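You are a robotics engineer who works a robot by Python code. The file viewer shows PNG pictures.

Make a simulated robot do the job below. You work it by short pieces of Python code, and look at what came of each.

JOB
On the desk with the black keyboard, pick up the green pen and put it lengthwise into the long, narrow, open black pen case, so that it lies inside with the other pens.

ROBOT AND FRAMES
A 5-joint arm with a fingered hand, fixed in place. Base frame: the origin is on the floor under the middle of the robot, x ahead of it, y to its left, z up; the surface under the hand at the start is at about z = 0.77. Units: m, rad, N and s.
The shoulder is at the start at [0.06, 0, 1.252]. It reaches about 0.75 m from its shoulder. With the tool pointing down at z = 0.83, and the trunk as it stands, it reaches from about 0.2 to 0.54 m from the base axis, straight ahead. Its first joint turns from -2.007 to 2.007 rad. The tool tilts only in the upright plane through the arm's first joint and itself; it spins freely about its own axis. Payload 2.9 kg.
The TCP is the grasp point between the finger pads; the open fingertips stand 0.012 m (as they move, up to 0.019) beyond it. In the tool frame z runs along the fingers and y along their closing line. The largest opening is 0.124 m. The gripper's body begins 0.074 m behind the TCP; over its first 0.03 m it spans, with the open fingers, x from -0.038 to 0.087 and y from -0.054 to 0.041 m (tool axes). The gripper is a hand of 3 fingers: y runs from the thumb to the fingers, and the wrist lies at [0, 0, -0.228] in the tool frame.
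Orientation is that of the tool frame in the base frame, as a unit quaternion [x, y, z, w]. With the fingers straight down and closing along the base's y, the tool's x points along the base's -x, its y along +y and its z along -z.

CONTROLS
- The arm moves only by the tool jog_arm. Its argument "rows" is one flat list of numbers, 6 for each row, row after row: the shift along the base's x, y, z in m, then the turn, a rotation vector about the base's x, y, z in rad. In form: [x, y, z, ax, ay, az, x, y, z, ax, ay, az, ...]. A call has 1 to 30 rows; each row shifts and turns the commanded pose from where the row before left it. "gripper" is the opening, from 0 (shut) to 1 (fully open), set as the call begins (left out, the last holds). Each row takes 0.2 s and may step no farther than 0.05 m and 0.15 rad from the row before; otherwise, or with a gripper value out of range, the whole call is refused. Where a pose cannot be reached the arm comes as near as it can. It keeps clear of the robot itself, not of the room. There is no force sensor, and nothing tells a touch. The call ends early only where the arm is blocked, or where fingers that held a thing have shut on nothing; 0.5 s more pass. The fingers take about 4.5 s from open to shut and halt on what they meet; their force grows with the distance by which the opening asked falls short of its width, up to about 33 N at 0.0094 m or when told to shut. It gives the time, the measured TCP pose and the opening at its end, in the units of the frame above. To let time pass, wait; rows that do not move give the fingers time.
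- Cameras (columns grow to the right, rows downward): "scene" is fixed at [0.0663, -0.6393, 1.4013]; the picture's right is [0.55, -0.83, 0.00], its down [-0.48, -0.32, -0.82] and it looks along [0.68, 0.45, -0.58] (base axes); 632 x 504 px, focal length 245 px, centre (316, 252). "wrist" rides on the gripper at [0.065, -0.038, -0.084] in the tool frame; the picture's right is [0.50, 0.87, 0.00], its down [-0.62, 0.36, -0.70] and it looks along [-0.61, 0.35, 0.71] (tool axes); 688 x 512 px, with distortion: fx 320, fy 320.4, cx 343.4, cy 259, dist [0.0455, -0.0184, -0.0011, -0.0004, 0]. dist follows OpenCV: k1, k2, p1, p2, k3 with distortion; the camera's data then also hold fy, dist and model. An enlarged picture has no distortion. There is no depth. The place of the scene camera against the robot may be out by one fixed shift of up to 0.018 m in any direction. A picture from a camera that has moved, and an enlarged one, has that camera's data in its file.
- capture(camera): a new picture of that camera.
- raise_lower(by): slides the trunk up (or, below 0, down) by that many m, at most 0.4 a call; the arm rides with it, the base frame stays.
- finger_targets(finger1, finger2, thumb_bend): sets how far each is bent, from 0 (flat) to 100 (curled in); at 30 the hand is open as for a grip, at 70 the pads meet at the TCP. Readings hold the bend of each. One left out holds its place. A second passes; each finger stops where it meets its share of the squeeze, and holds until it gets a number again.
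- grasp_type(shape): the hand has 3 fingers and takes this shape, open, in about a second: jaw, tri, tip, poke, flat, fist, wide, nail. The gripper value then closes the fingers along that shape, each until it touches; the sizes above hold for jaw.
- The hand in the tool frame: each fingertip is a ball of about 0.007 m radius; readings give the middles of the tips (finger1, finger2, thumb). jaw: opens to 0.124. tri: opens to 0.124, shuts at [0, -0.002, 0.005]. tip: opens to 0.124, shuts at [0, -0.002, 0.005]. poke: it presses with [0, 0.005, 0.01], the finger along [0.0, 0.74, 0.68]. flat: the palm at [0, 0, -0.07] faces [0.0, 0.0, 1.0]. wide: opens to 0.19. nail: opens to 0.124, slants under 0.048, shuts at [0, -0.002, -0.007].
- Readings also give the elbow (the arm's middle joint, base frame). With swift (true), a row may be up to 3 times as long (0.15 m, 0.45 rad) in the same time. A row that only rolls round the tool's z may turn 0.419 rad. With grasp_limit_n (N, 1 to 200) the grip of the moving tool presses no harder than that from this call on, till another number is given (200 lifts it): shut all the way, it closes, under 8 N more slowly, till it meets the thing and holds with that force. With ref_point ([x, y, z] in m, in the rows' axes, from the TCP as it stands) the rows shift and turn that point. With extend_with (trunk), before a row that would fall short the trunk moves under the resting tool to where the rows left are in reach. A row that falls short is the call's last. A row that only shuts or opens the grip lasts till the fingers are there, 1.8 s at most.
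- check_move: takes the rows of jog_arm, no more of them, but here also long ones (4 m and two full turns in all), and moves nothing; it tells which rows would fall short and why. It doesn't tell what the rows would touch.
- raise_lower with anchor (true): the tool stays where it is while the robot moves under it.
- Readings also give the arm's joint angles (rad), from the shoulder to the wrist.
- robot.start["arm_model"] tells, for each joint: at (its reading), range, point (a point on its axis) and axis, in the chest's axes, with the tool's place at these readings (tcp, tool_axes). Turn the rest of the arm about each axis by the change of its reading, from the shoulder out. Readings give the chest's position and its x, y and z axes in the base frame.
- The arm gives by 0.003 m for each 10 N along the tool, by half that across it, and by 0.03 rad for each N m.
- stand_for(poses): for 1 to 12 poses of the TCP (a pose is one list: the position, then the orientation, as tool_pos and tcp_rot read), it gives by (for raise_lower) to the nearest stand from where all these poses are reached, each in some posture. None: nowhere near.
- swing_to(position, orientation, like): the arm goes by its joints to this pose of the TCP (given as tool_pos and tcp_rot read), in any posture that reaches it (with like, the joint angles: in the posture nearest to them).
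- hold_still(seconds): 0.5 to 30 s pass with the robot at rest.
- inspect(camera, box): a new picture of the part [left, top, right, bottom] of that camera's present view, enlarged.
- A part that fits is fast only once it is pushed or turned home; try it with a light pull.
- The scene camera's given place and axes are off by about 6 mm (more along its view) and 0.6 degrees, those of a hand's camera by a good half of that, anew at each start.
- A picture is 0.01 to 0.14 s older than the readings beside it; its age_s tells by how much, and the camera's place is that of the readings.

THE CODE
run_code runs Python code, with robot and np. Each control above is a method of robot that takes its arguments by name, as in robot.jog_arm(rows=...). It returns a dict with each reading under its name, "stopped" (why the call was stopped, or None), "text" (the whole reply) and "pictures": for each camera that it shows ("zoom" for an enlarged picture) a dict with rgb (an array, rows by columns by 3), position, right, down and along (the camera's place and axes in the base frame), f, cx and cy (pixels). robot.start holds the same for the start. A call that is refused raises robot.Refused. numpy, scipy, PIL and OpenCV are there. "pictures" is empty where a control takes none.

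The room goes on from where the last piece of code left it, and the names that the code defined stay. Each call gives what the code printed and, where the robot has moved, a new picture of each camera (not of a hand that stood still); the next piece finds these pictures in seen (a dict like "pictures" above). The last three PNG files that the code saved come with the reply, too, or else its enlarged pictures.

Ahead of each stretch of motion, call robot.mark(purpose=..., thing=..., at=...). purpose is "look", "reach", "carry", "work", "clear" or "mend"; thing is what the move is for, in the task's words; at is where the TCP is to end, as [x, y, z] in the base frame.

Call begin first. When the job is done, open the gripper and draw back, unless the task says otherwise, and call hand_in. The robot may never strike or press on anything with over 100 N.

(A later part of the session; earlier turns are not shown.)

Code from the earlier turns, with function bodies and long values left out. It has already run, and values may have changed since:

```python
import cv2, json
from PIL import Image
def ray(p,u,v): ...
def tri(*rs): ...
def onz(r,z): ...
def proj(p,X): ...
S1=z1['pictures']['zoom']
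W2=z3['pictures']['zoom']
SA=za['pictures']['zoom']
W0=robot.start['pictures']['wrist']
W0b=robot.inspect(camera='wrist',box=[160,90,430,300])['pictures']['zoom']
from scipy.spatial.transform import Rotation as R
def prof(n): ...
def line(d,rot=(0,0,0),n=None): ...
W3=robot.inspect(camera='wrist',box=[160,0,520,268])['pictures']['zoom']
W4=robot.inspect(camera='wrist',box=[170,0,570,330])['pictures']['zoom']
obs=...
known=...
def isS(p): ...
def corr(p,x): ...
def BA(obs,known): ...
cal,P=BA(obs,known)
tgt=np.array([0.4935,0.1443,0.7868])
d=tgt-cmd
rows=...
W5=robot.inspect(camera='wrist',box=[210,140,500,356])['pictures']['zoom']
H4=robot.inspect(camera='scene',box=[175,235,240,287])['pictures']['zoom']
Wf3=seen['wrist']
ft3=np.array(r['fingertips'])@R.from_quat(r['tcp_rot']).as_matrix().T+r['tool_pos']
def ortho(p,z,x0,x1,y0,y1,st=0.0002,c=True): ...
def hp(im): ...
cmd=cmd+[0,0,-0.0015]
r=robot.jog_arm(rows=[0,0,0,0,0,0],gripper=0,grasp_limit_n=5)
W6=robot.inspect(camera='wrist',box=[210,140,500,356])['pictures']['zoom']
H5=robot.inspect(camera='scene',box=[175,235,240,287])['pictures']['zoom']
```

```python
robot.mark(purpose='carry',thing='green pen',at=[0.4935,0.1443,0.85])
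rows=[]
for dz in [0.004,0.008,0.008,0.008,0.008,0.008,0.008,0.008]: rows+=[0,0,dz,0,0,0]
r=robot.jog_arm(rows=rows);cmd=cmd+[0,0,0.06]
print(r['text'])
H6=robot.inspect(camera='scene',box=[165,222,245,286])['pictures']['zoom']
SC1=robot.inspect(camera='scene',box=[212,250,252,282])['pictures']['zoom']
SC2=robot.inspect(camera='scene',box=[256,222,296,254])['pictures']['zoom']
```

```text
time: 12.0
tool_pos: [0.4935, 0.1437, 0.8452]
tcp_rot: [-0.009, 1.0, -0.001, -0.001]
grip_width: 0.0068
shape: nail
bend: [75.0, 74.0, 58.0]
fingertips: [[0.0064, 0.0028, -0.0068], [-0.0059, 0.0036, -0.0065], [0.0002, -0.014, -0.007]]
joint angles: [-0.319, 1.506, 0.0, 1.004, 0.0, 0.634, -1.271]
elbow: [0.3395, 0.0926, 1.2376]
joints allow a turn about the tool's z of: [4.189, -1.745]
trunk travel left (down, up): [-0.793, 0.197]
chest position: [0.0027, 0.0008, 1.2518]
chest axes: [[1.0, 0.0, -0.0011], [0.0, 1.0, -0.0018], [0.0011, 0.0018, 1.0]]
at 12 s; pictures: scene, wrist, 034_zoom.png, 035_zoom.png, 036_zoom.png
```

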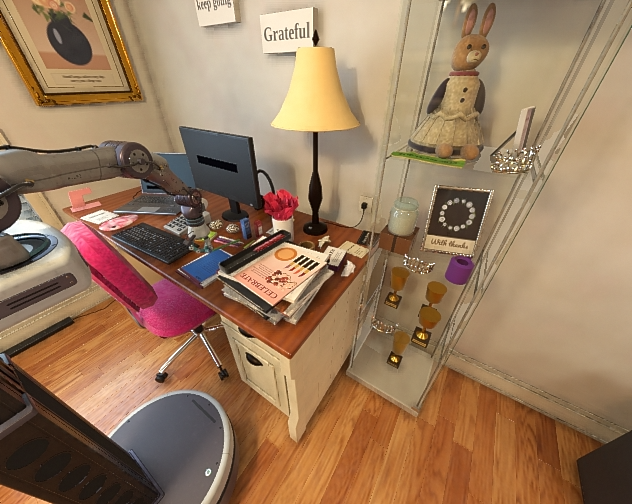

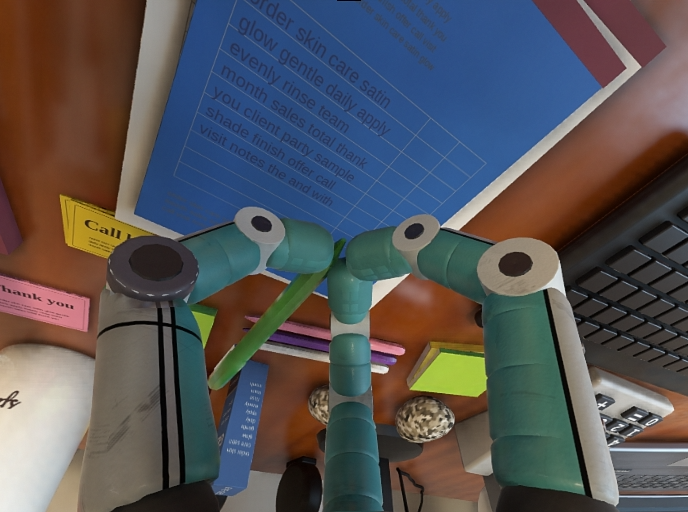

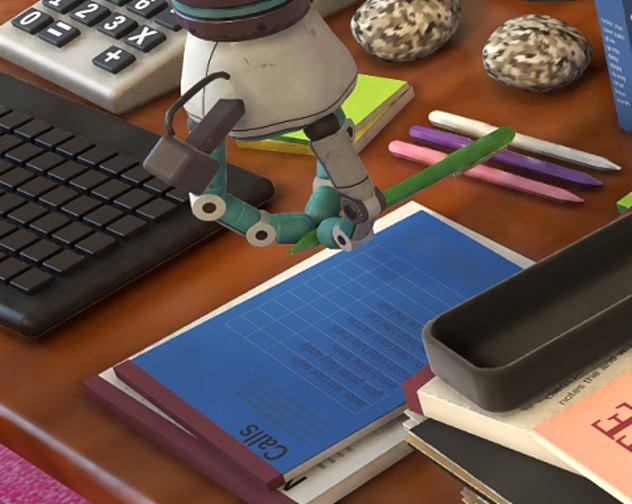

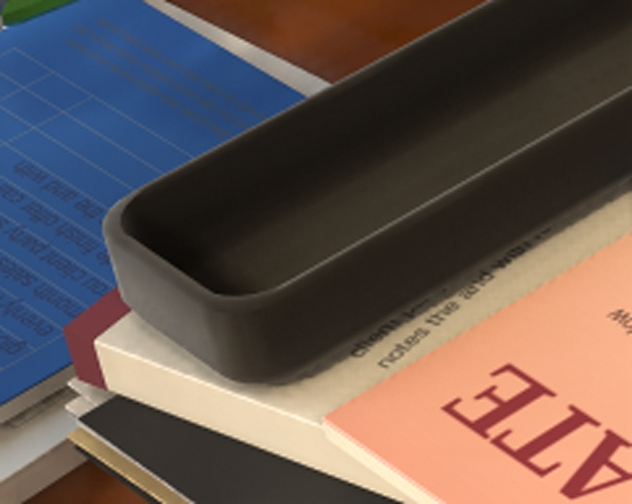

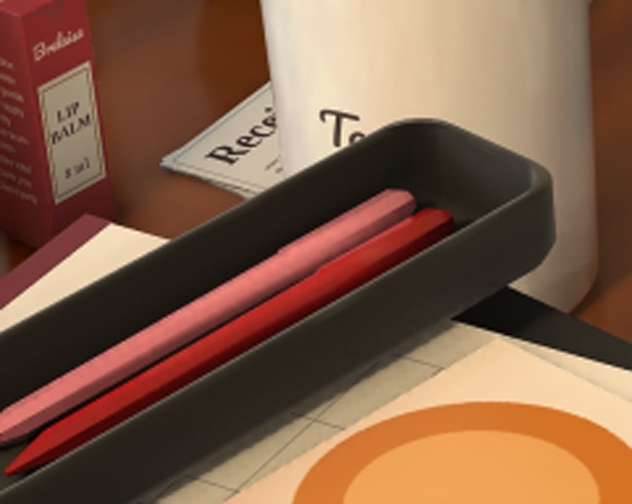

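```python
W7=robot.inspect(camera='wrist',box=[170,200,450,408])['pictures']['zoom']
H7=robot.inspect(camera='scene',box=[185,225,235,265])['pictures']['zoom']
Wf4=seen['wrist'];r4=r
def T(*o): return tri(*[ray(corr(p,cal),u,v) for p,u,v in o])
a=T((H6,289,253),(Wf4,344,240));b=T((H6,513,133),(Wf4,214,387))
print(a,b,np.linalg.norm(a[0]-b[0]))
```

```text
(array([0.4762, 0.1358, 0.8547]), [np.float64(0.0048437486839837274), np.float64(0.004843748683983667)]) (array([0.6083, 0.1338, 0.8499]), [np.float64(0.0005928190989648993), np.float64(0.000592819098965011)]) 0.1322145097271432
at 12 s; pictures: 038_zoom.png, 039_zoom.png
```

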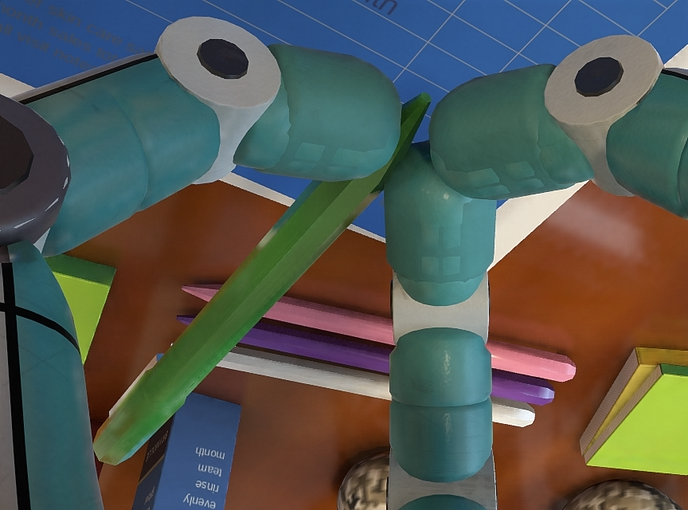

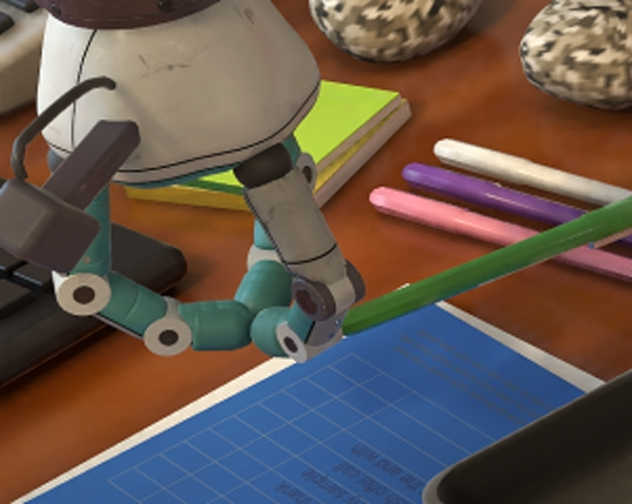

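```python
c=robot.capture(camera='wrist');print(c['text'])
c=robot.capture(camera='scene')
H8=robot.inspect(camera='scene',box=[170,220,260,292])['pictures']['zoom']
```

```text
taken
at 12 s; pictures: 042_zoom.png
```

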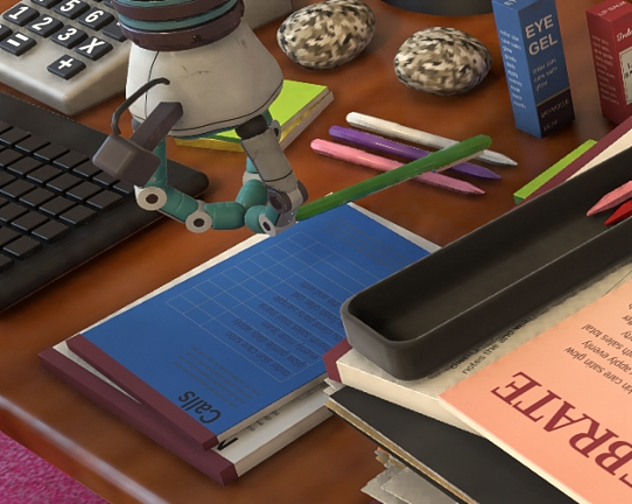

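```python
c1=robot.inspect(camera='wrist',box=[170,200,450,408]);print({k:v for k,v in c1.items() if k!='pictures'},c1['pictures']['zoom']['age_s'])
print(H6['age_s'],H7['age_s'],H8['age_s'],W7['age_s'])
print(T((H8,490,141),(W7,103,458)))
print(T((H8,435,172),(W7,160,356)))
H9=robot.inspect(camera='scene',box=[170,220,260,292])['pictures']['zoom']
```

```text
{'stopped': None, 'text': '2.47 times; it has an f, cx and cy of its own', '2.47 times; it has an f, cx and cy of its own': ''} 0.054
0.048 0.021 0.021 0.054
(array([0.6584, 0.1378, 0.8231]), [np.float64(0.00569716478451559), np.float64(0.0056971647845155005)])
(array([0.6156, 0.1394, 0.8175]), [np.float64(0.0015110925015201222), np.float64(0.0015110925015202144)])
at 12 s; pictures: 043_zoom.png, 044_zoom.png
```

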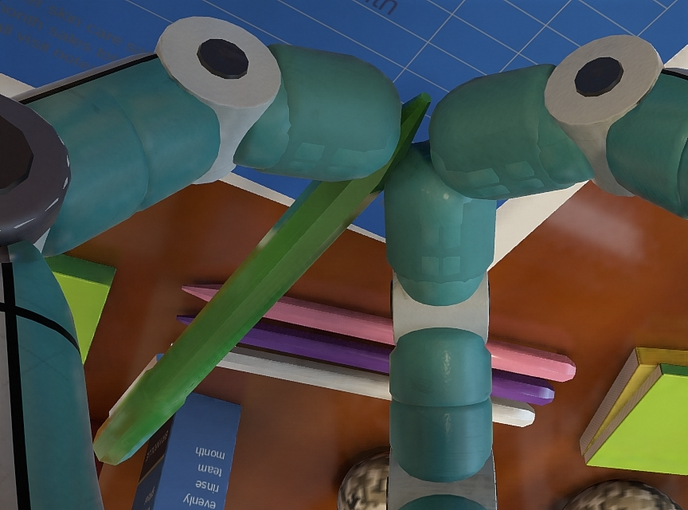

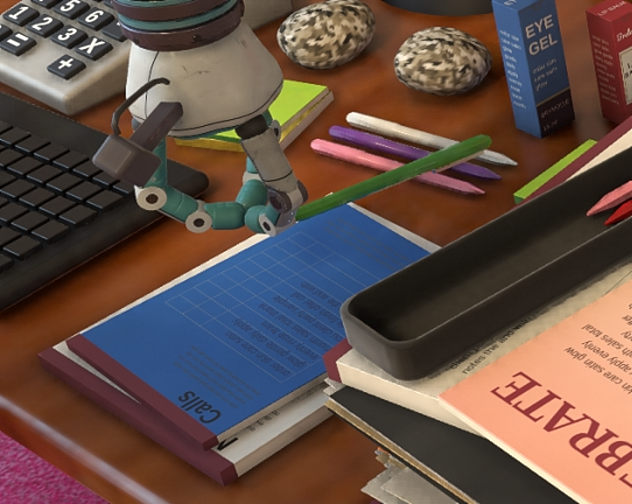

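```python
robot.mark(purpose='mend',thing='green pen',at=list(cmd))
r=robot.hold_still(seconds=1.0);print(r['text'])
H9=robot.inspect(camera='scene',box=[180,205,290,293])['pictures']['zoom']
```

```text
time: 13.1
tool_pos: [0.4936, 0.1437, 0.8449]
tcp_rot: [-0.009, 1.0, -0.001, -0.002]
grip_width: 0.0
shape: nail
bend: [74.0, 74.0, 64.0]
fingertips: [[0.0047, 0.003, -0.0056], [-0.0047, 0.0033, -0.0055], [-0.0002, -0.0066, -0.0056]]
joint angles: [-0.319, 1.508, 0.0, 1.0, 0.0, 0.635, -1.271]
elbow: [0.3395, 0.0926, 1.2376]
trunk travel left (down, up): [-0.793, 0.197]
chest position: [0.0028, 0.0008, 1.2518]
chest axes: [[1.0, 0.0, -0.0012], [0.0, 1.0, -0.0018], [0.0012, 0.0018, 1.0]]
at 13 s; pictures: scene, wrist, 046_zoom.png
```

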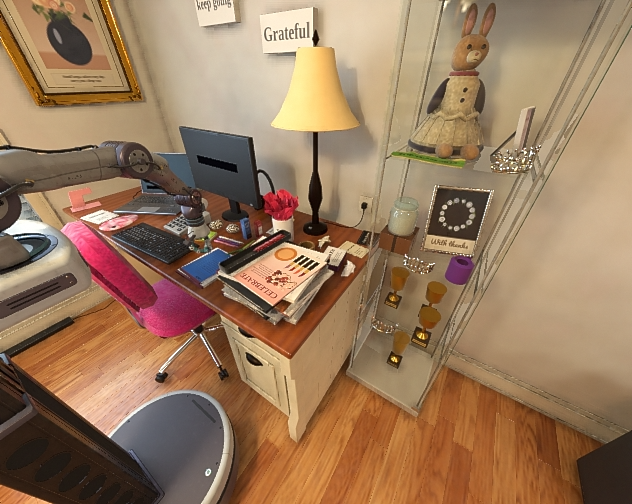

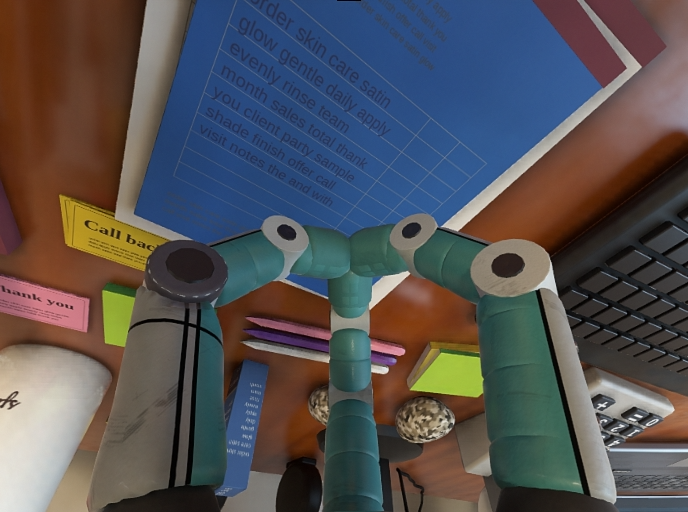

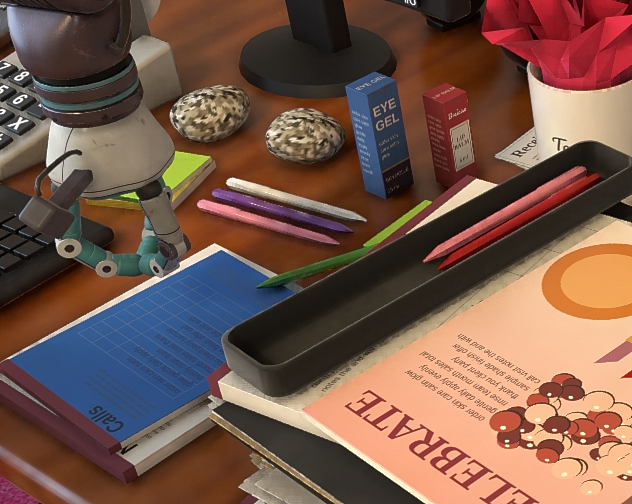

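```python
H10=robot.inspect(camera='scene',box=[216,235,256,267])['pictures']['zoom']
for z in (0.78,0.79,0.80): print(z,onz(ray(corr(H9,cal),257,288),z),onz(ray(corr(H9,cal),365,252),z))
print('pad',[onz(ray(corr(W0b,cal),*a),0.778) for a in [(166,146),(274,183),(249,267),(149,231)]])
print('pink tip',T((W0b,304,192),(SA,582,105)),'white',T((W0b,297,234),(SA,622,71)))
W8=robot.inspect(camera='wrist',box=[60,190,330,390])['pictures']['zoom']
```

```text
0.78 [0.574 0.148 0.78 ] [0.6527 0.1167 0.78  ]
0.79 [0.566  0.1352 0.79  ] [0.6435 0.1044 0.79  ]
0.8 [0.558  0.1225 0.8   ] [0.6343 0.0922 0.8   ]
pad [array([0.6679, 0.0504, 0.778 ]), array([0.6574, 0.1249, 0.778 ]), array([0.735 , 0.1333, 0.778 ]), array([0.7414, 0.0575, 0.778 ])]
pink tip (array([0.6536, 0.1464, 0.7767]), [np.float64(0.0004491110968707397), np.float64(0.0004491110968707755)]) white (array([0.69  , 0.1551, 0.7755]), [np.float64(0.0002373029717180819), np.float64(0.00023730297171791035)])
at 13 s; pictures: 048_zoom.png, 049_zoom.png
```

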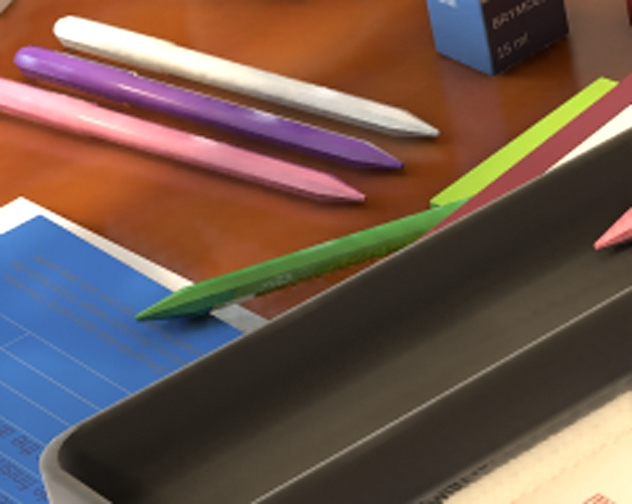

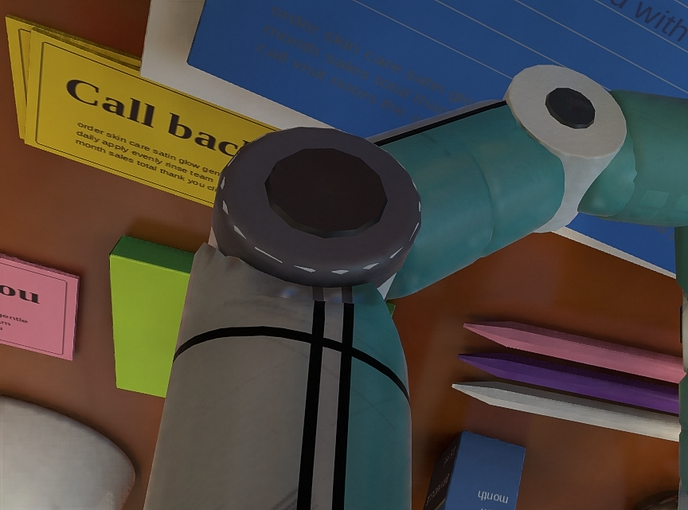

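```python
def ony(r,y):
    o,d=r;return o+d*(y-o[1])/d[1]
def RY(p,u,v): return ray(corr(p,cal),u,v)
for nm,p,a,b in [('H4',H4,(182,367),(470,191)),('H5',H5,(182,368),(470,192)),('H6',H6,(289,253),(513,133)),('Wf4',Wf4,(344,240),(214,387)),('H8',H8,(297,215),(490,141))]:
    for y in (0.136,0.139):
        A=ony(RY(p,*a),y);B=ony(RY(p,*b),y);print(nm,y,A,B,np.linalg.norm(A-B))
print('knuckles open')
print(T((H4,239,282),(W5,572,183)),T((H4,183,248),(Wf3,564,260)),T((H4,364,287),(W5,100,184)),T((H4,373,250),(Wf3,141,260)))
print('knuckles shut')
print(T((H5,264,281),(W6,488,212)),T((H5,201,252),(seen['wrist'],517,263))if 0 else '',T((H5,361,288),(W6,114,192)))
Image.fromarray(np.hstack([cv2.resize(H4['rgb'][200:330,200:430],None,fx=3,fy=3,interpolation=cv2.INTER_CUBIC),cv2.resize(H5['rgb'][200:330,200:430],None,fx=3,fy=3,interpolation=cv2.INTER_CUBIC)])).save('a.png')
def pose(p,tilt,pen_yaw):
    az=np.arctan2(p[1]+0.001,p[0]-0.062)
    z=np.array([np.sin(tilt)*np.cos(az),np.sin(tilt)*np.sin(az),-np.cos(tilt)])
    d=np.array([np.cos(pen_yaw),np.sin(pen_yaw),0])
    x=-(d-z*(d@z));x/=np.linalg.norm(x);y=np.cross(z,x)
    return R.from_matrix(np.stack([x,y,z],1))
for t in (14,16,18,20,23,26,30,35):
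    p=[0.632,0.116,0.782]
    print(t,robot.stand_for(poses=[p+list(pose(p,np.radians(t),-0.28).as_quat())])['text'])
C1=robot.inspect(camera='scene',box=[0,140,260,400])['pictures']['zoom']
Image.fromarray(C1['rgb']).save('b.png')
```

```text
H4 0.136 [0.4203 0.136  0.7943] [0.5612 0.136  0.7956] 0.14088783134121038
H4 0.139 [0.4216 0.139  0.7919] [0.5631 0.139  0.7933] 0.14142559513102107
H5 0.136 [0.4202 0.136  0.7939] [0.5611 0.136  0.7951] 0.14089911186641574
H5 0.139 [0.4215 0.139  0.7915] [0.5629 0.139  0.7928] 0.1414369187135858
H6 0.136 [0.4724 0.136  0.8516] [0.6098 0.136  0.849 ] 0.1373991508451516
H6 0.139 [0.4739 0.139  0.8495] [0.6118 0.139  0.8468] 0.13792359846686505
Wf4 0.136 [0.4802 0.136  0.8574] [0.624  0.136  0.8426] 0.14461792507263574
Wf4 0.139 [0.4851 0.139  0.8507] [0.6434 0.139  0.8344] 0.15914124385849052
H8 0.136 [0.5184 0.136  0.841 ] [0.6572 0.136  0.8177] 0.1407469100938323
H8 0.139 [0.52   0.139  0.8388] [0.6594 0.139  0.8155] 0.1412841359923055
knuckles open
(array([0.4601, 0.1529, 0.8033]), [np.float64(0.0006190933111661936), np.float64(0.0006190933111662834)]) (array([0.4455, 0.1561, 0.829 ]), [np.float64(3.325975950452954e-05), np.float64(3.3259759504240026e-05)]) (array([0.4881, 0.1108, 0.8005]), [np.float64(0.0006678878525619138), np.float64(0.0006678878525618368)]) (array([0.4874, 0.095 , 0.8259]), [np.float64(0.0012759786606618194), np.float64(0.0012759786606616548)])
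knuckles shut
(array([0.4669, 0.146 , 0.8024]), [np.float64(0.0003984498842295021), np.float64(0.0003984498842294375)])  (array([0.4871, 0.1117, 0.8001]), [np.float64(0.0008490513724286969), np.float64(0.0008490513724287617)])
14 by: None
16 by: None
18 by: None
20 by: None
23 by: -0.2
26 by: -0.2
30 by: -0.3
35 by: -0.3
at 13 s; pictures: scene, wrist, a.png, b.png
```

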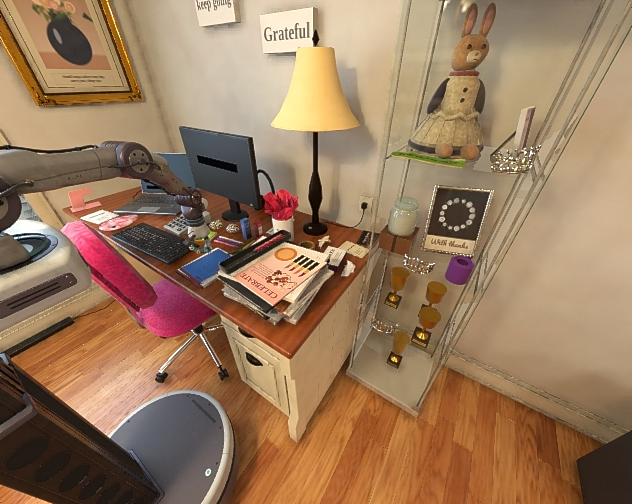

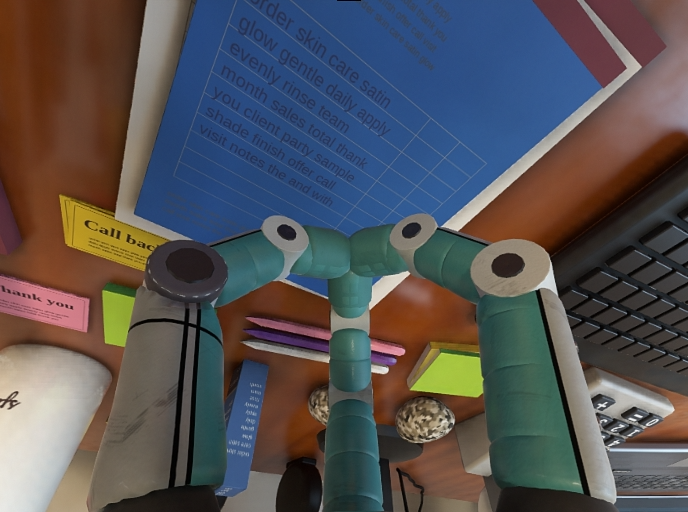

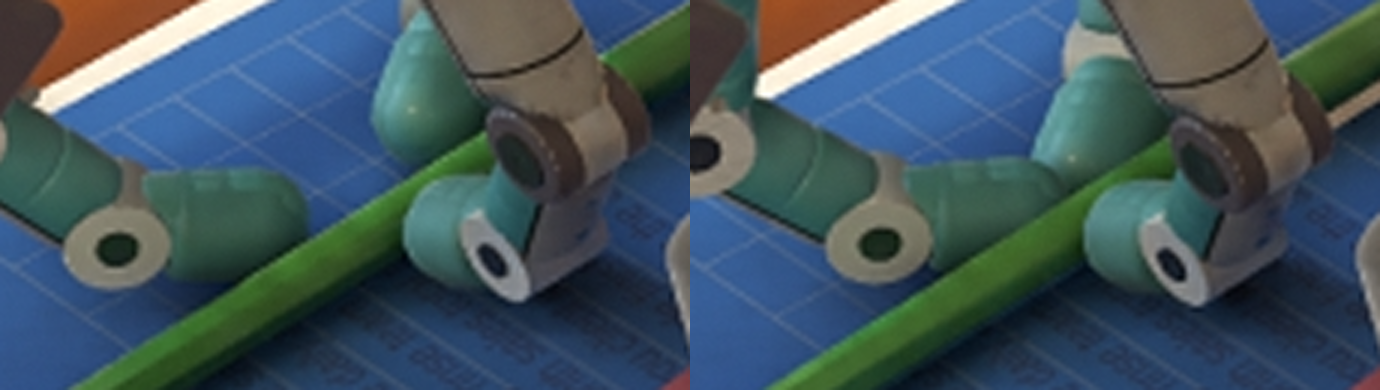

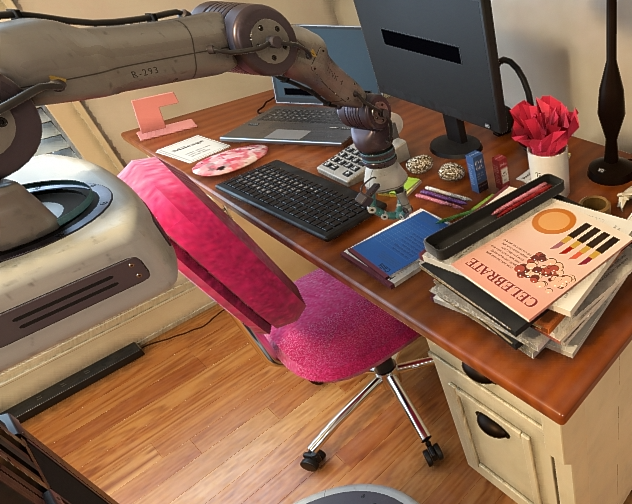

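```python
print('chair back end',T((W0,473,20),(C1,302,305)))
for z in (1.15,1.12): print('chest',[onz(RY(C1,*a),z) for a in [(120,178),(172,245),(0,285)]])
print('chest bottom',[ony(RY(C1,*a),-0.12) for a in [(165,292),(0,365)]])
print('desk edge',[onz(RY(C1,*a),0.771) for a in [(300,258),(420,325),(560,415)]])
print('stack',[onz(RY(W2,*a),z) for a,z in [((505,325),0.772),((452,348),0.81),((425,417),0.88)]])
print('gel',onz(RY(H10,494,73),0.771))
S2=robot.inspect(camera='scene',box=[165,215,305,325])['pictures']['zoom']
dif=np.abs(S2['rgb'].astype(int)-S1['rgb'].astype(int)).clip(0,85).astype(np.uint8)*3
Image.fromarray(np.hstack([S2['rgb'],dif])).save('a.png')
```

```text
chair back end (array([0.3257, 0.3383, 0.6282]), [np.float64(0.002566262694758266), np.float64(0.002566262694758202)])
chest [array([0.15  , 0.0107, 1.15  ]), array([ 0.1337, -0.1644,  1.15  ]), array([ 0.0407, -0.1137,  1.15  ])]
chest [array([0.1587, 0.0884, 1.12  ]), array([ 0.1405, -0.1072,  1.12  ]), array([ 0.0365, -0.0506,  1.12  ])]
chest bottom [array([ 0.1152, -0.12  ,  1.0859]), array([ 0.0098, -0.12  ,  1.0922])]
desk edge [array([0.3467, 0.2922, 0.771 ]), array([ 0.3662, -0.0596,  0.771 ]), array([ 0.3677, -0.3696,  0.771 ])]
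stack [array([0.6576, 0.0029, 0.772 ]), array([ 0.6649, -0.0142,  0.81  ]), array([ 0.6665, -0.003 ,  0.88  ])]
gel [0.7265 0.1725 0.771 ]
at 13 s; pictures: a.png
```

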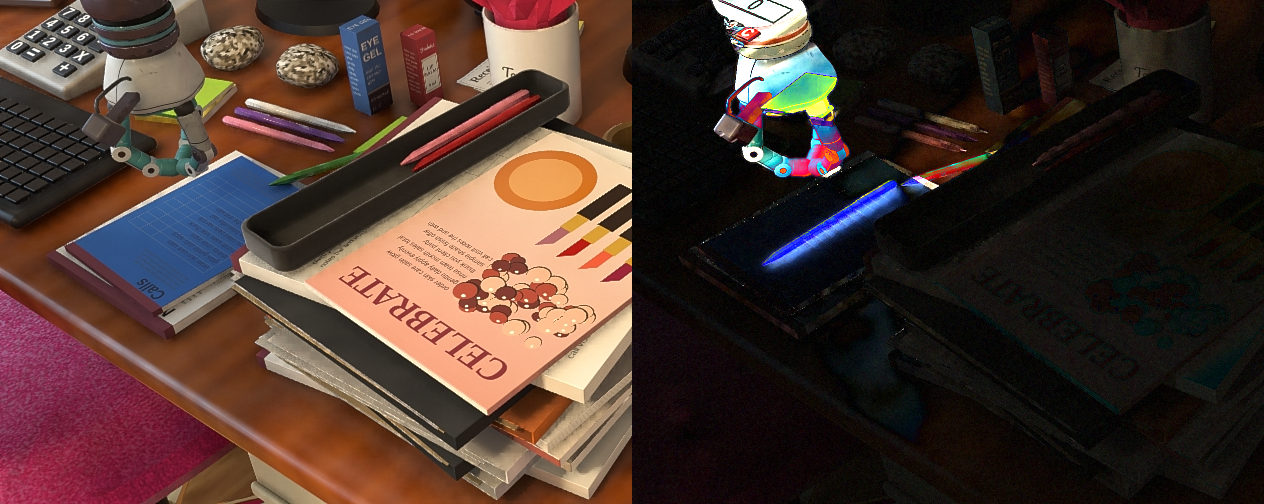

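```python
robot.mark(purpose='mend',thing='green pen',at=[0.63,0.117,0.783])
r=robot.raise_lower(by=-0.2,anchor=True);print(r['text'])
Rc=R.from_quat(r['tcp_rot']);cmd=np.array(r['tool_pos'])
tgt=np.array([0.609,0.1145,0.84]);Rt=pose(tgt,np.radians(20),-0.27)
rows=line(tgt-cmd,(Rt*Rc.inv()).as_rotvec(),n=8)
ck=robot.check_move(rows=rows+list(Rt.apply([0,0,0.066]))+[0,0,0]);print(ck['text'])
if 'every row' in ck['text'] and not r['stopped']:
    r=robot.jog_arm(rows=rows,gripper=0.25);cmd=tgt;Rc=Rt
    print(r['text'],Rt.as_quat())
    W9=robot.inspect(camera='wrist',box=[170,0,570,330])['pictures']['zoom']
    H11=robot.inspect(camera='scene',box=[195,215,265,271])['pictures']['zoom']
```

```text
time: 13.7
tool_pos: [0.4936, 0.1438, 0.8449]
tcp_rot: [-0.009, 1.0, -0.001, -0.002]
grip_width: 0.0
shape: nail
bend: [74.0, 74.0, 64.0]
fingertips: [[0.0047, 0.003, -0.0056], [-0.0047, 0.0033, -0.0055], [-0.0002, -0.0066, -0.0056]]
joint angles: [-0.319, 1.508, 0.0, 1.0, 0.0, 0.635, -1.271]
elbow: [0.3395, 0.0926, 1.2376]
trunk travel left (down, up): [-0.793, 0.197]
chest position: [0.0028, 0.0008, 1.2518]
chest axes: [[1.0, 0.0, -0.0012], [0.0, 1.0, -0.0018], [0.0012, 0.0018, 1.0]]
stopped: the held thing left the tool; the commanded pose is now the measured one
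would fall short: row 9 (row 9: the arm is stretched; short by 0.06 m and 0.0 rad; the last pose is in reach with the trunk moved by -0.15 m; with extend_with the robot looks for a place from which the rows are in reach)
fingertips at the last pose, as now bent (base frame): [[0.625, 0.123, 0.783], [0.634, 0.12, 0.785], [0.627, 0.112, 0.782]]
at 14 s; pictures: scene, wrist
```

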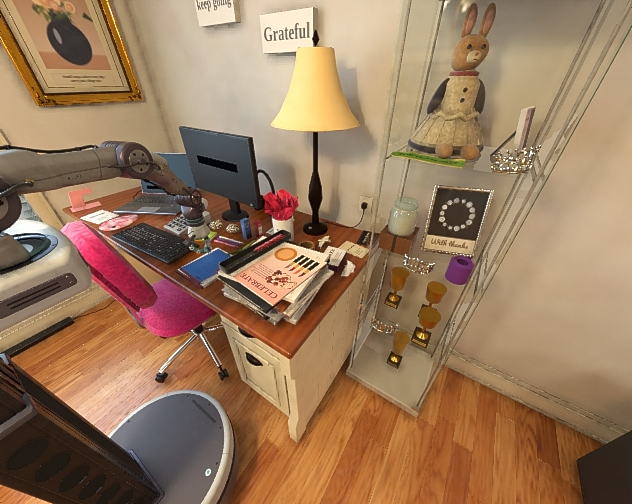

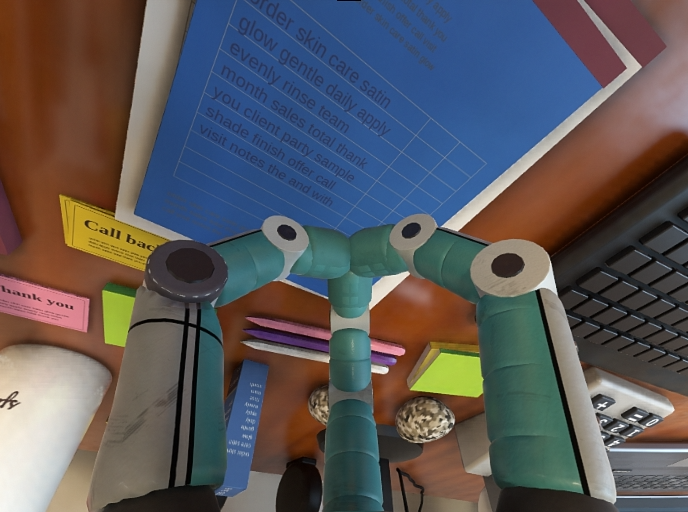

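```python
robot.mark(purpose='mend',thing='green pen',at=[0.63,0.117,0.783])
r=robot.raise_lower(by=-0.2,anchor=True);print(r['text'])
Rc=R.from_quat(r['tcp_rot']);cmd=np.array(r['tool_pos'])
tgt=np.array([0.609,0.1145,0.84]);Rt=pose(tgt,np.radians(20),-0.27)
rows=line(tgt-cmd,(Rt*Rc.inv()).as_rotvec(),n=8)
ck=robot.check_move(rows=rows+list(Rt.apply([0,0,0.066]))+[0,0,0]);print(ck['text'])
if 'every row' in ck['text'] and not r['stopped']:
    r=robot.jog_arm(rows=rows,gripper=0.22);cmd=tgt;Rc=Rt
    print(r['text'],Rt.as_quat())
    W9=robot.inspect(camera='wrist',box=[170,0,570,330])['pictures']['zoom']
    H11=robot.inspect(camera='scene',box=[195,215,265,271])['pictures']['zoom']
```

```text
time: 16.0
tool_pos: [0.4948, 0.1447, 0.8454]
tcp_rot: [-0.009, 1.0, -0.001, -0.002]
grip_width: 0.0
shape: nail
bend: [75.0, 74.0, 64.0]
fingertips: [[0.0054, 0.0035, -0.0072], [-0.0047, 0.0032, -0.0062], [-0.0001, -0.0065, -0.0067]]
joint angles: [-0.319, 1.464, 0.0, 1.044, 0.0, 0.635, -1.269]
elbow: [0.3407, 0.0913, 1.2363]
out of reach, approached as far as the arm can: row 1
trunk travel left (down, up): [-0.781, 0.209]
chest position: [0.0011, 0.0026, 1.2395]
chest axes: [[1.0, 0.0, -0.0012], [0.0, 1.0, -0.0018], [0.0012, 0.0018, 1.0]]
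would fall short: row 9 (row 9: the arm is stretched; short by 0.05 m and 0.0 rad; the last pose is in reach with the trunk moved by -0.1 m; with extend_with the robot looks for a place from which the rows are in reach)
fingertips at the last pose, as now bent (base frame): [[0.623, 0.123, 0.784], [0.633, 0.12, 0.786], [0.626, 0.113, 0.784]]
at 16 s; pictures: scene, wrist
```

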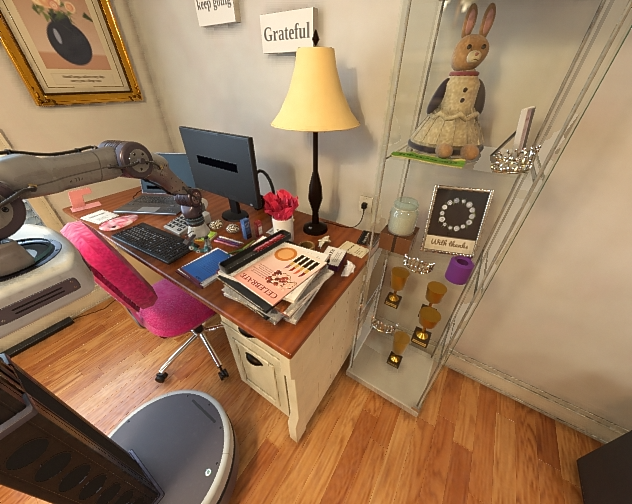

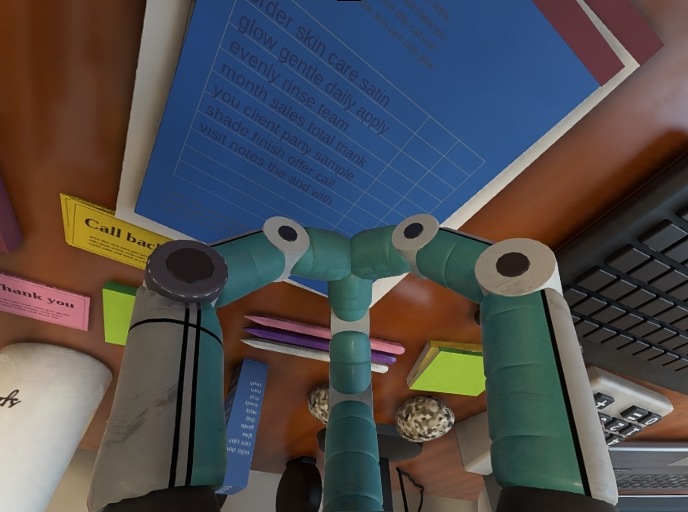

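```python
robot.mark(purpose='mend',thing='green pen',at=[0.63,0.117,0.783])
cmd=np.array([0.4936,0.1438,0.8449])
tgt=np.array([0.609,0.1145,1.005]);Rt=pose(tgt,np.radians(20),-0.27)
rows=line(tgt-cmd,(Rt*Rc.inv()).as_rotvec(),n=8)
ck=robot.check_move(rows=rows);print(ck['text'])
if 'every row' in ck['text']:
    r=robot.jog_arm(rows=rows,gripper=0.22);cmd=tgt;Rc=Rt
    print(r['text'],Rt.as_quat())
    W9=robot.inspect(camera='wrist',box=[200,0,500,224])['pictures']['zoom']
    W9b=robot.inspect(camera='wrist',box=[0,0,320,240])['pictures']['zoom']
```

```text
every row is in reach
fingertips at the last pose, as now bent (base frame): [[0.602, 0.119, 1.012], [0.612, 0.116, 1.014], [0.605, 0.109, 1.012]]
time: 18.6
tool_pos: [0.6104, 0.1158, 1.0049]
tcp_rot: [0.145, 0.974, 0.06, 0.163]
grip_width: 0.0279
shape: nail
bend: [66.0, 65.0, 55.0]
fingertips: [[0.0182, 0.0102, -0.0073], [-0.0188, 0.0101, -0.0061], [-0.0003, -0.0201, -0.0071]]
joint angles: [-0.204, 1.145, 0.0, 1.072, 0.0, 0.576, -1.07]
elbow: [0.3366, 0.0581, 1.3308]
joints allow a turn about the tool's z of: [4.014, -1.92]
trunk travel left (down, up): [-0.781, 0.209]
chest position: [0.0012, 0.0023, 1.2395]
chest axes: [[1.0, 0.0, -0.0013], [0.0, 1.0, -0.0016], [0.0013, 0.0016, 1.0]] [0.1452 0.9741 0.0605 0.1628]
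at 19 s; pictures: scene, wrist, 069_zoom.png, 070_zoom.png
```

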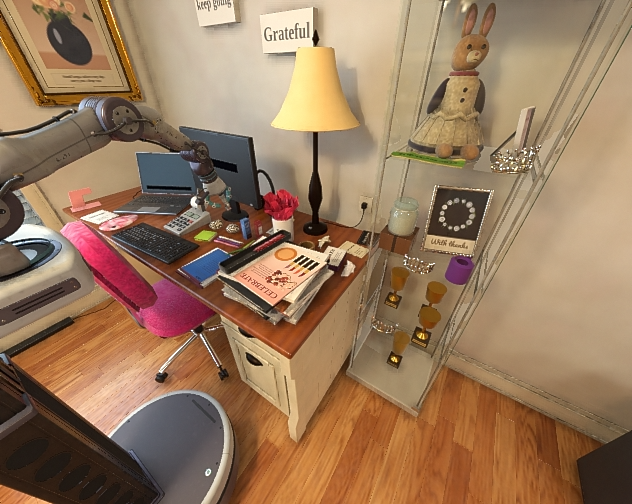

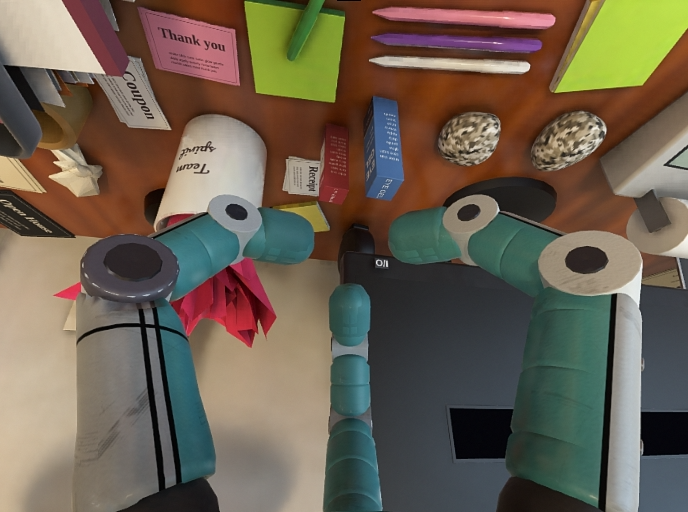

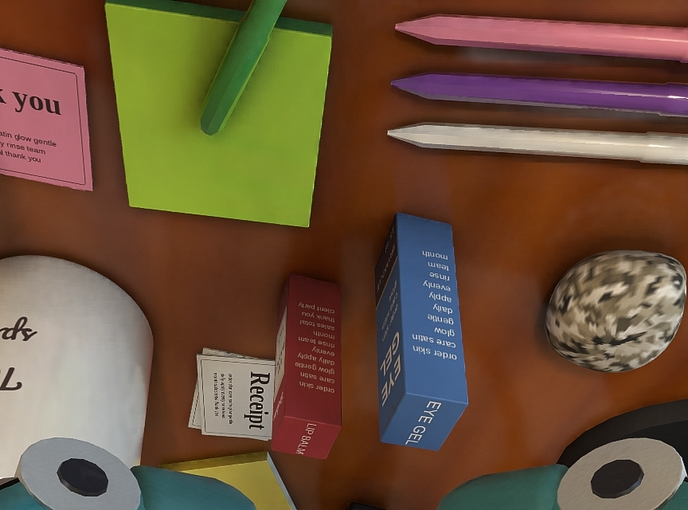

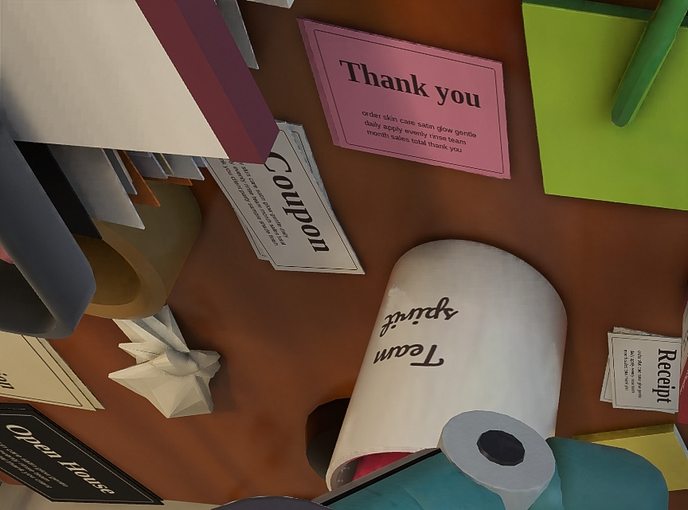

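```python
Wf5=seen['wrist'];r5=r
robot.mark(purpose='mend',thing='green pen',at=[0.63,0.117,0.783])
r=robot.raise_lower(by=-0.17);print(r['text']);cmd=cmd+[0,0,-0.17]
W10=robot.inspect(camera='wrist',box=[170,0,570,298])['pictures']['zoom']
H11=robot.inspect(camera='scene',box=[200,215,265,267])['pictures']['zoom']
```

```text
time: 21.4
tool_pos: [0.6077, 0.1151, 0.8354]
tcp_rot: [0.145, 0.974, 0.06, 0.163]
grip_width: 0.0279
shape: nail
bend: [66.0, 65.0, 55.0]
fingertips: [[0.0182, 0.0102, -0.0073], [-0.0188, 0.0101, -0.0061], [-0.0003, -0.0201, -0.0071]]
joint angles: [-0.204, 1.138, 0.0, 1.082, 0.0, 0.572, -1.07]
elbow: [0.3355, 0.0583, 1.1633]
trunk travel left (down, up): [-0.611, 0.379]
chest position: [0.0019, 0.001, 1.069]
chest axes: [[1.0, 0.0, -0.0012], [0.0, 1.0, -0.0015], [0.0012, 0.0015, 1.0]]
at 21 s; pictures: scene, wrist, 073_zoom.png, 074_zoom.png
```

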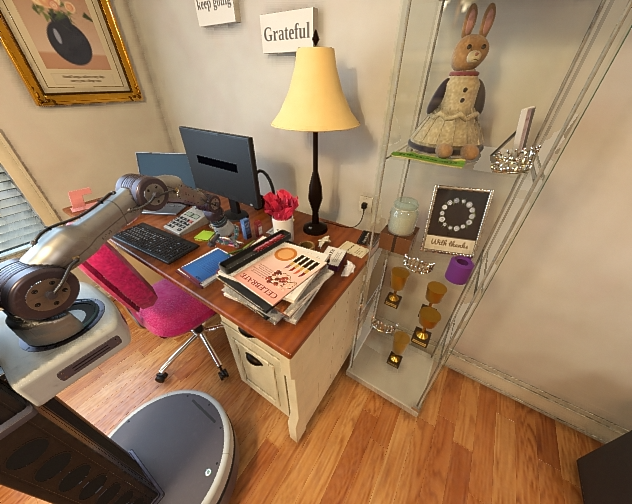

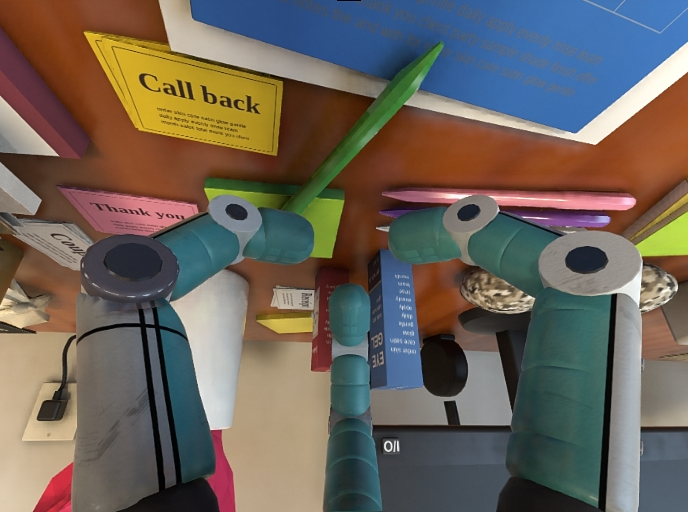

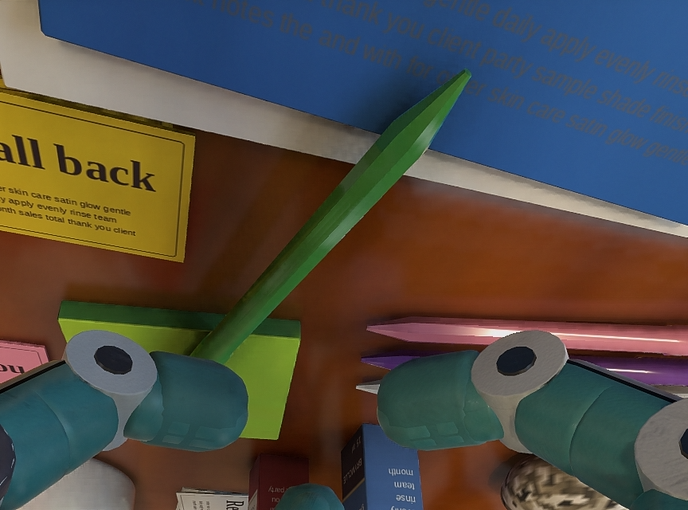

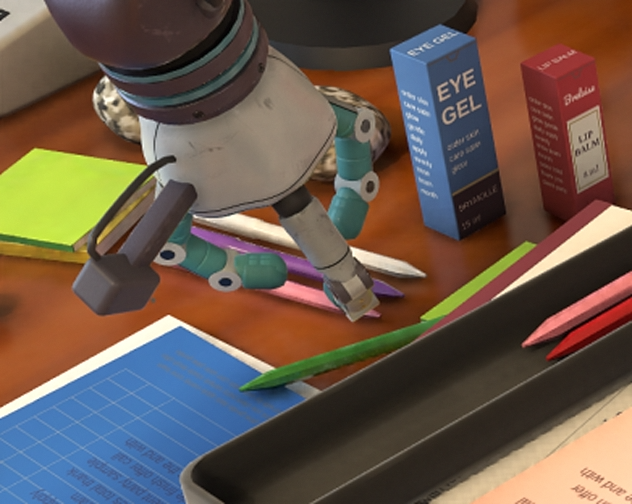

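```python
Wf6=seen['wrist'];r6=r
obs2=dict(obs)
obs2['bfl']=obs['bfl']+[(Wf6,576,134)]
obs2['wfl']=obs['wfl']+[(Wf6,594,145)]
obs2['bfr']=obs['bfr']+[(W10,42,35)]
obs2['wfr']=obs['wfr']+[(Wf6,171,51)]
obs2['tip2']=[(W10,469,71),(H10,135,319),(H11,239,389)]
obs2['ptip']=[(W0b,304,192),(H10,366,200),(W9,395,27),(W10,367,328)]
obs2['utip']=[(W0b,301,214),(H10,405,165),(W9,391,84),(W10,361,360)]
obs2['wtip']=[(W0b,297,234),(H10,440,133),(W9,387,133),(W10,356,387)]
obs2['pad1']=[(W0b,274,185),(H10,431,203),(W9,331,37),(W10,299,338)]
obs2['pad2']=[(W0b,249,267),(H10,604,78),(W9,309,226),(W10,279,439)]
obs2['pad3']=[(W0b,167,148),(W9,105,4),(W10,58,318)]
obs2['card']=[(W0b,234,135),(W10,185,262)]
obs2['k1']=[(H11,225,282),(W10,515,361)]
obs2['k1b']=[(H4,239,282),(W5,572,183)]
cal,P=BA(obs2,known)
# pen axis as the meeting of the planes through its centre line
def plane(p,a,b):
    o,d1=RY(p,*a);_,d2=RY(p,*b);n=np.cross(d1,d2);return o,n/np.linalg.norm(n)
def hit(r,pl):
    o,d=r;return o+d*((pl[0]-o)@pl[1])/(d@pl[1])
pw=plane(W10,(469,71),(240,320));ps=plane(H10,(135,319),(380,238))
print('end by wrist plane',hit(RY(W9,210,129),pw),'by scene plane',hit(RY(W9,210,129),ps))
for a in [(469,71),(396,151),(330,222),(240,320)]: print(hit(RY(W10,*a),ps))
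im=W10['rgb'].copy();cv2.line(im,(469,71),(240,320),(255,0,0),1);im2=H10['rgb'].copy();cv2.line(im2,(135,319),(380,238),(255,0,0),1)
Image.fromarray(np.hstack([cv2.resize(im[50:370,180:500],None,fx=2,fy=2),cv2.resize(im2[100:420,120:480],None,fx=2,fy=2)])).save('a.png')
```

```text
cost 20.144953323868044 194 [ 0.0045 -0.0099  0.0039 -0.0013  0.007  -0.0003 -0.0004 -0.0003  0.0039
  0.0007 -0.0024  0.0081]
tip [0.4217 0.1394 0.7912] [0.0008 0.0009 0.0015]
end [0.5652 0.1406 0.791 ] [0.0012 0.0009 0.0014]
bfl [0.5875 0.2025 0.7857] [0.0013 0.0014 0.0016]
bfr [0.5765 0.0637 0.7868] [0.002  0.0009 0.0028]
wfl [0.5957 0.2223 0.7792] [0.0013 0.0015 0.0016]
wfr [0.5912 0.0535 0.7809] [0.0022 0.001  0.0028]
mar [0.4086 0.2151 0.7882] [0.0008 0.0011 0.0014]
mar2 [0.3962 0.2259 0.7812] [0.0008 0.0011 0.0013]
g1 [0.4515 0.0834 0.791 ] [0.0052 0.0019 0.0234]
g2 [0.4618 0.2013 0.7859] [0.0009 0.0012 0.0016]
g3 [0.5421 0.0771 0.7867] [0.0025 0.0009 0.0037]
g4 [0.5508 0.1946 0.7867] [0.0013 0.0012 0.0016]
red [ 0.5596 -0.0755  0.8933] [0.0012 0.0009 0.0015]
pink [ 0.5607 -0.0615  0.8929] [0.0012 0.0009 0.0015]
tip2 [0.5634 0.1316 0.7926] [0.0011 0.0012 0.0014]
ptip [0.6541 0.1462 0.7741] [0.0012 0.0009 0.0012]
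utip [0.6727 0.1504 0.7741] [0.0013 0.0009 0.0013]
wtip [0.6901 0.1542 0.7744] [0.0013 0.001  0.0013]
pad1 [0.6599 0.1251 0.7776] [0.0012 0.0008 0.0012]
pad2 [0.7361 0.1326 0.7768] [0.0015 0.0009 0.0013]
pad3 [0.6679 0.0503 0.7763] [0.0017 0.0008 0.002 ]
card [0.6399 0.0879 0.7716] [0.0038 0.0009 0.0039]
k1 [0.5736 0.1374 0.8408] [0.002  0.0021 0.0018]
k1b [0.4607 0.1543 0.8019] [0.0015 0.0026 0.0026]
end by wrist plane [0.7009 0.0871 0.7785] by scene plane [0.6959 0.0872 0.786 ]
[0.5636 0.1318 0.7923]
[0.58   0.1258 0.7918]
[0.5992 0.1184 0.7914]
[0.6381 0.104  0.7904]
at 21 s; pictures: a.png
```

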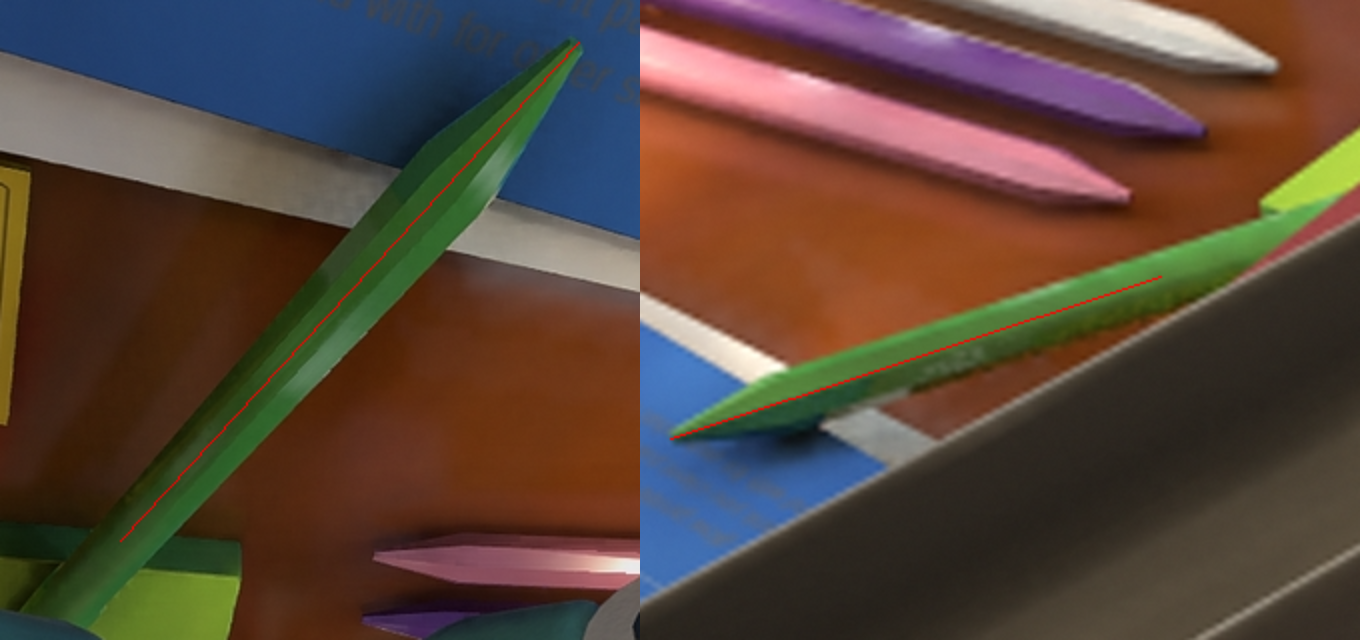

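```python
M=np.array([0.6305,0.1085,0.788])
Rt=pose(M+[0.003,0.004,0],np.radians(18),-0.322)
def pose3(p,tilt,d):
    az=np.arctan2(p[1]+0.0005,p[0]-0.0615)
    z=np.array([np.sin(tilt)*np.cos(az),np.sin(tilt)*np.sin(az),-np.cos(tilt)])
    x=-(d-z*(d@z));x/=np.linalg.norm(x);y=np.cross(z,x)
    return R.from_matrix(np.stack([x,y,z],1))
dpen=np.array([0.134,-0.0447,-0.008]);dpen/=np.linalg.norm(dpen)
for _ in range(3):
    tgt=M-Rt.apply([0,-0.0045,-0.0075]);Rt=pose3(tgt,np.radians(18),dpen)
print(tgt,Rt.inv().apply(dpen),Rt.inv().apply(tgt-cmd))
d=tgt-cmd;zt=Rt.apply([0,0,1]);da=zt*(d@zt);dl=d-da;rv=(Rt*Rc.inv()).as_rotvec()
rows=[]
for wl,wz in zip([0.4,0.4,0.2,0,0,0],[0.22,0.28,0.22,0.14,0.09,0.05]): rows+=list(dl*wl+da*wz)+list(rv*wl)
rows=[float(a) for a in rows]
ck=robot.check_move(rows=rows);print(ck['text'])
if 'every row' in ck['text']:
    robot.mark(purpose='mend',thing='green pen',at=[float(a) for a in tgt])
    r=robot.jog_arm(rows=rows);cmd=tgt;Rc=Rt
    print(r['text'],Rt.as_quat())
    W11=robot.inspect(camera='wrist',box=[210,110,540,356])['pictures']['zoom']
    H12=robot.inspect(camera='scene',box=[208,230,258,270])['pictures']['zoom']
```

```text
[0.6342 0.1132 0.7816] [-0.9468 -0.      0.3218] [-0.009  -0.0018  0.0584]
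every row is in reach
fingertips at the last pose, as now bent (base frame): [[0.619, 0.129, 0.786], [0.651, 0.116, 0.795], [0.626, 0.095, 0.786]]
time: 23.0
tool_pos: [0.6344, 0.1132, 0.7847]
tcp_rot: [0.171, 0.973, 0.055, 0.147]
grip_width: 0.0279
shape: nail
bend: [66.0, 65.0, 55.0]
fingertips: [[0.0182, 0.0102, -0.0073], [-0.0188, 0.0101, -0.0061], [-0.0003, -0.0201, -0.0071]]
joint angles: [-0.192, 1.454, 0.0, 0.572, 0.0, 0.799, -1.03]
elbow: [0.3487, 0.0565, 1.0696]
joints allow a turn about the tool's z of: [4.014, -1.92]
trunk travel left (down, up): [-0.611, 0.379]
chest position: [0.0021, 0.0011, 1.069]
chest axes: [[1.0, 0.0, -0.0014], [0.0, 1.0, -0.0016], [0.0014, 0.0016, 1.0]] [0.1736 0.9723 0.0569 0.1457]
at 23 s; pictures: scene, wrist, 078_zoom.png, 079_zoom.png
```

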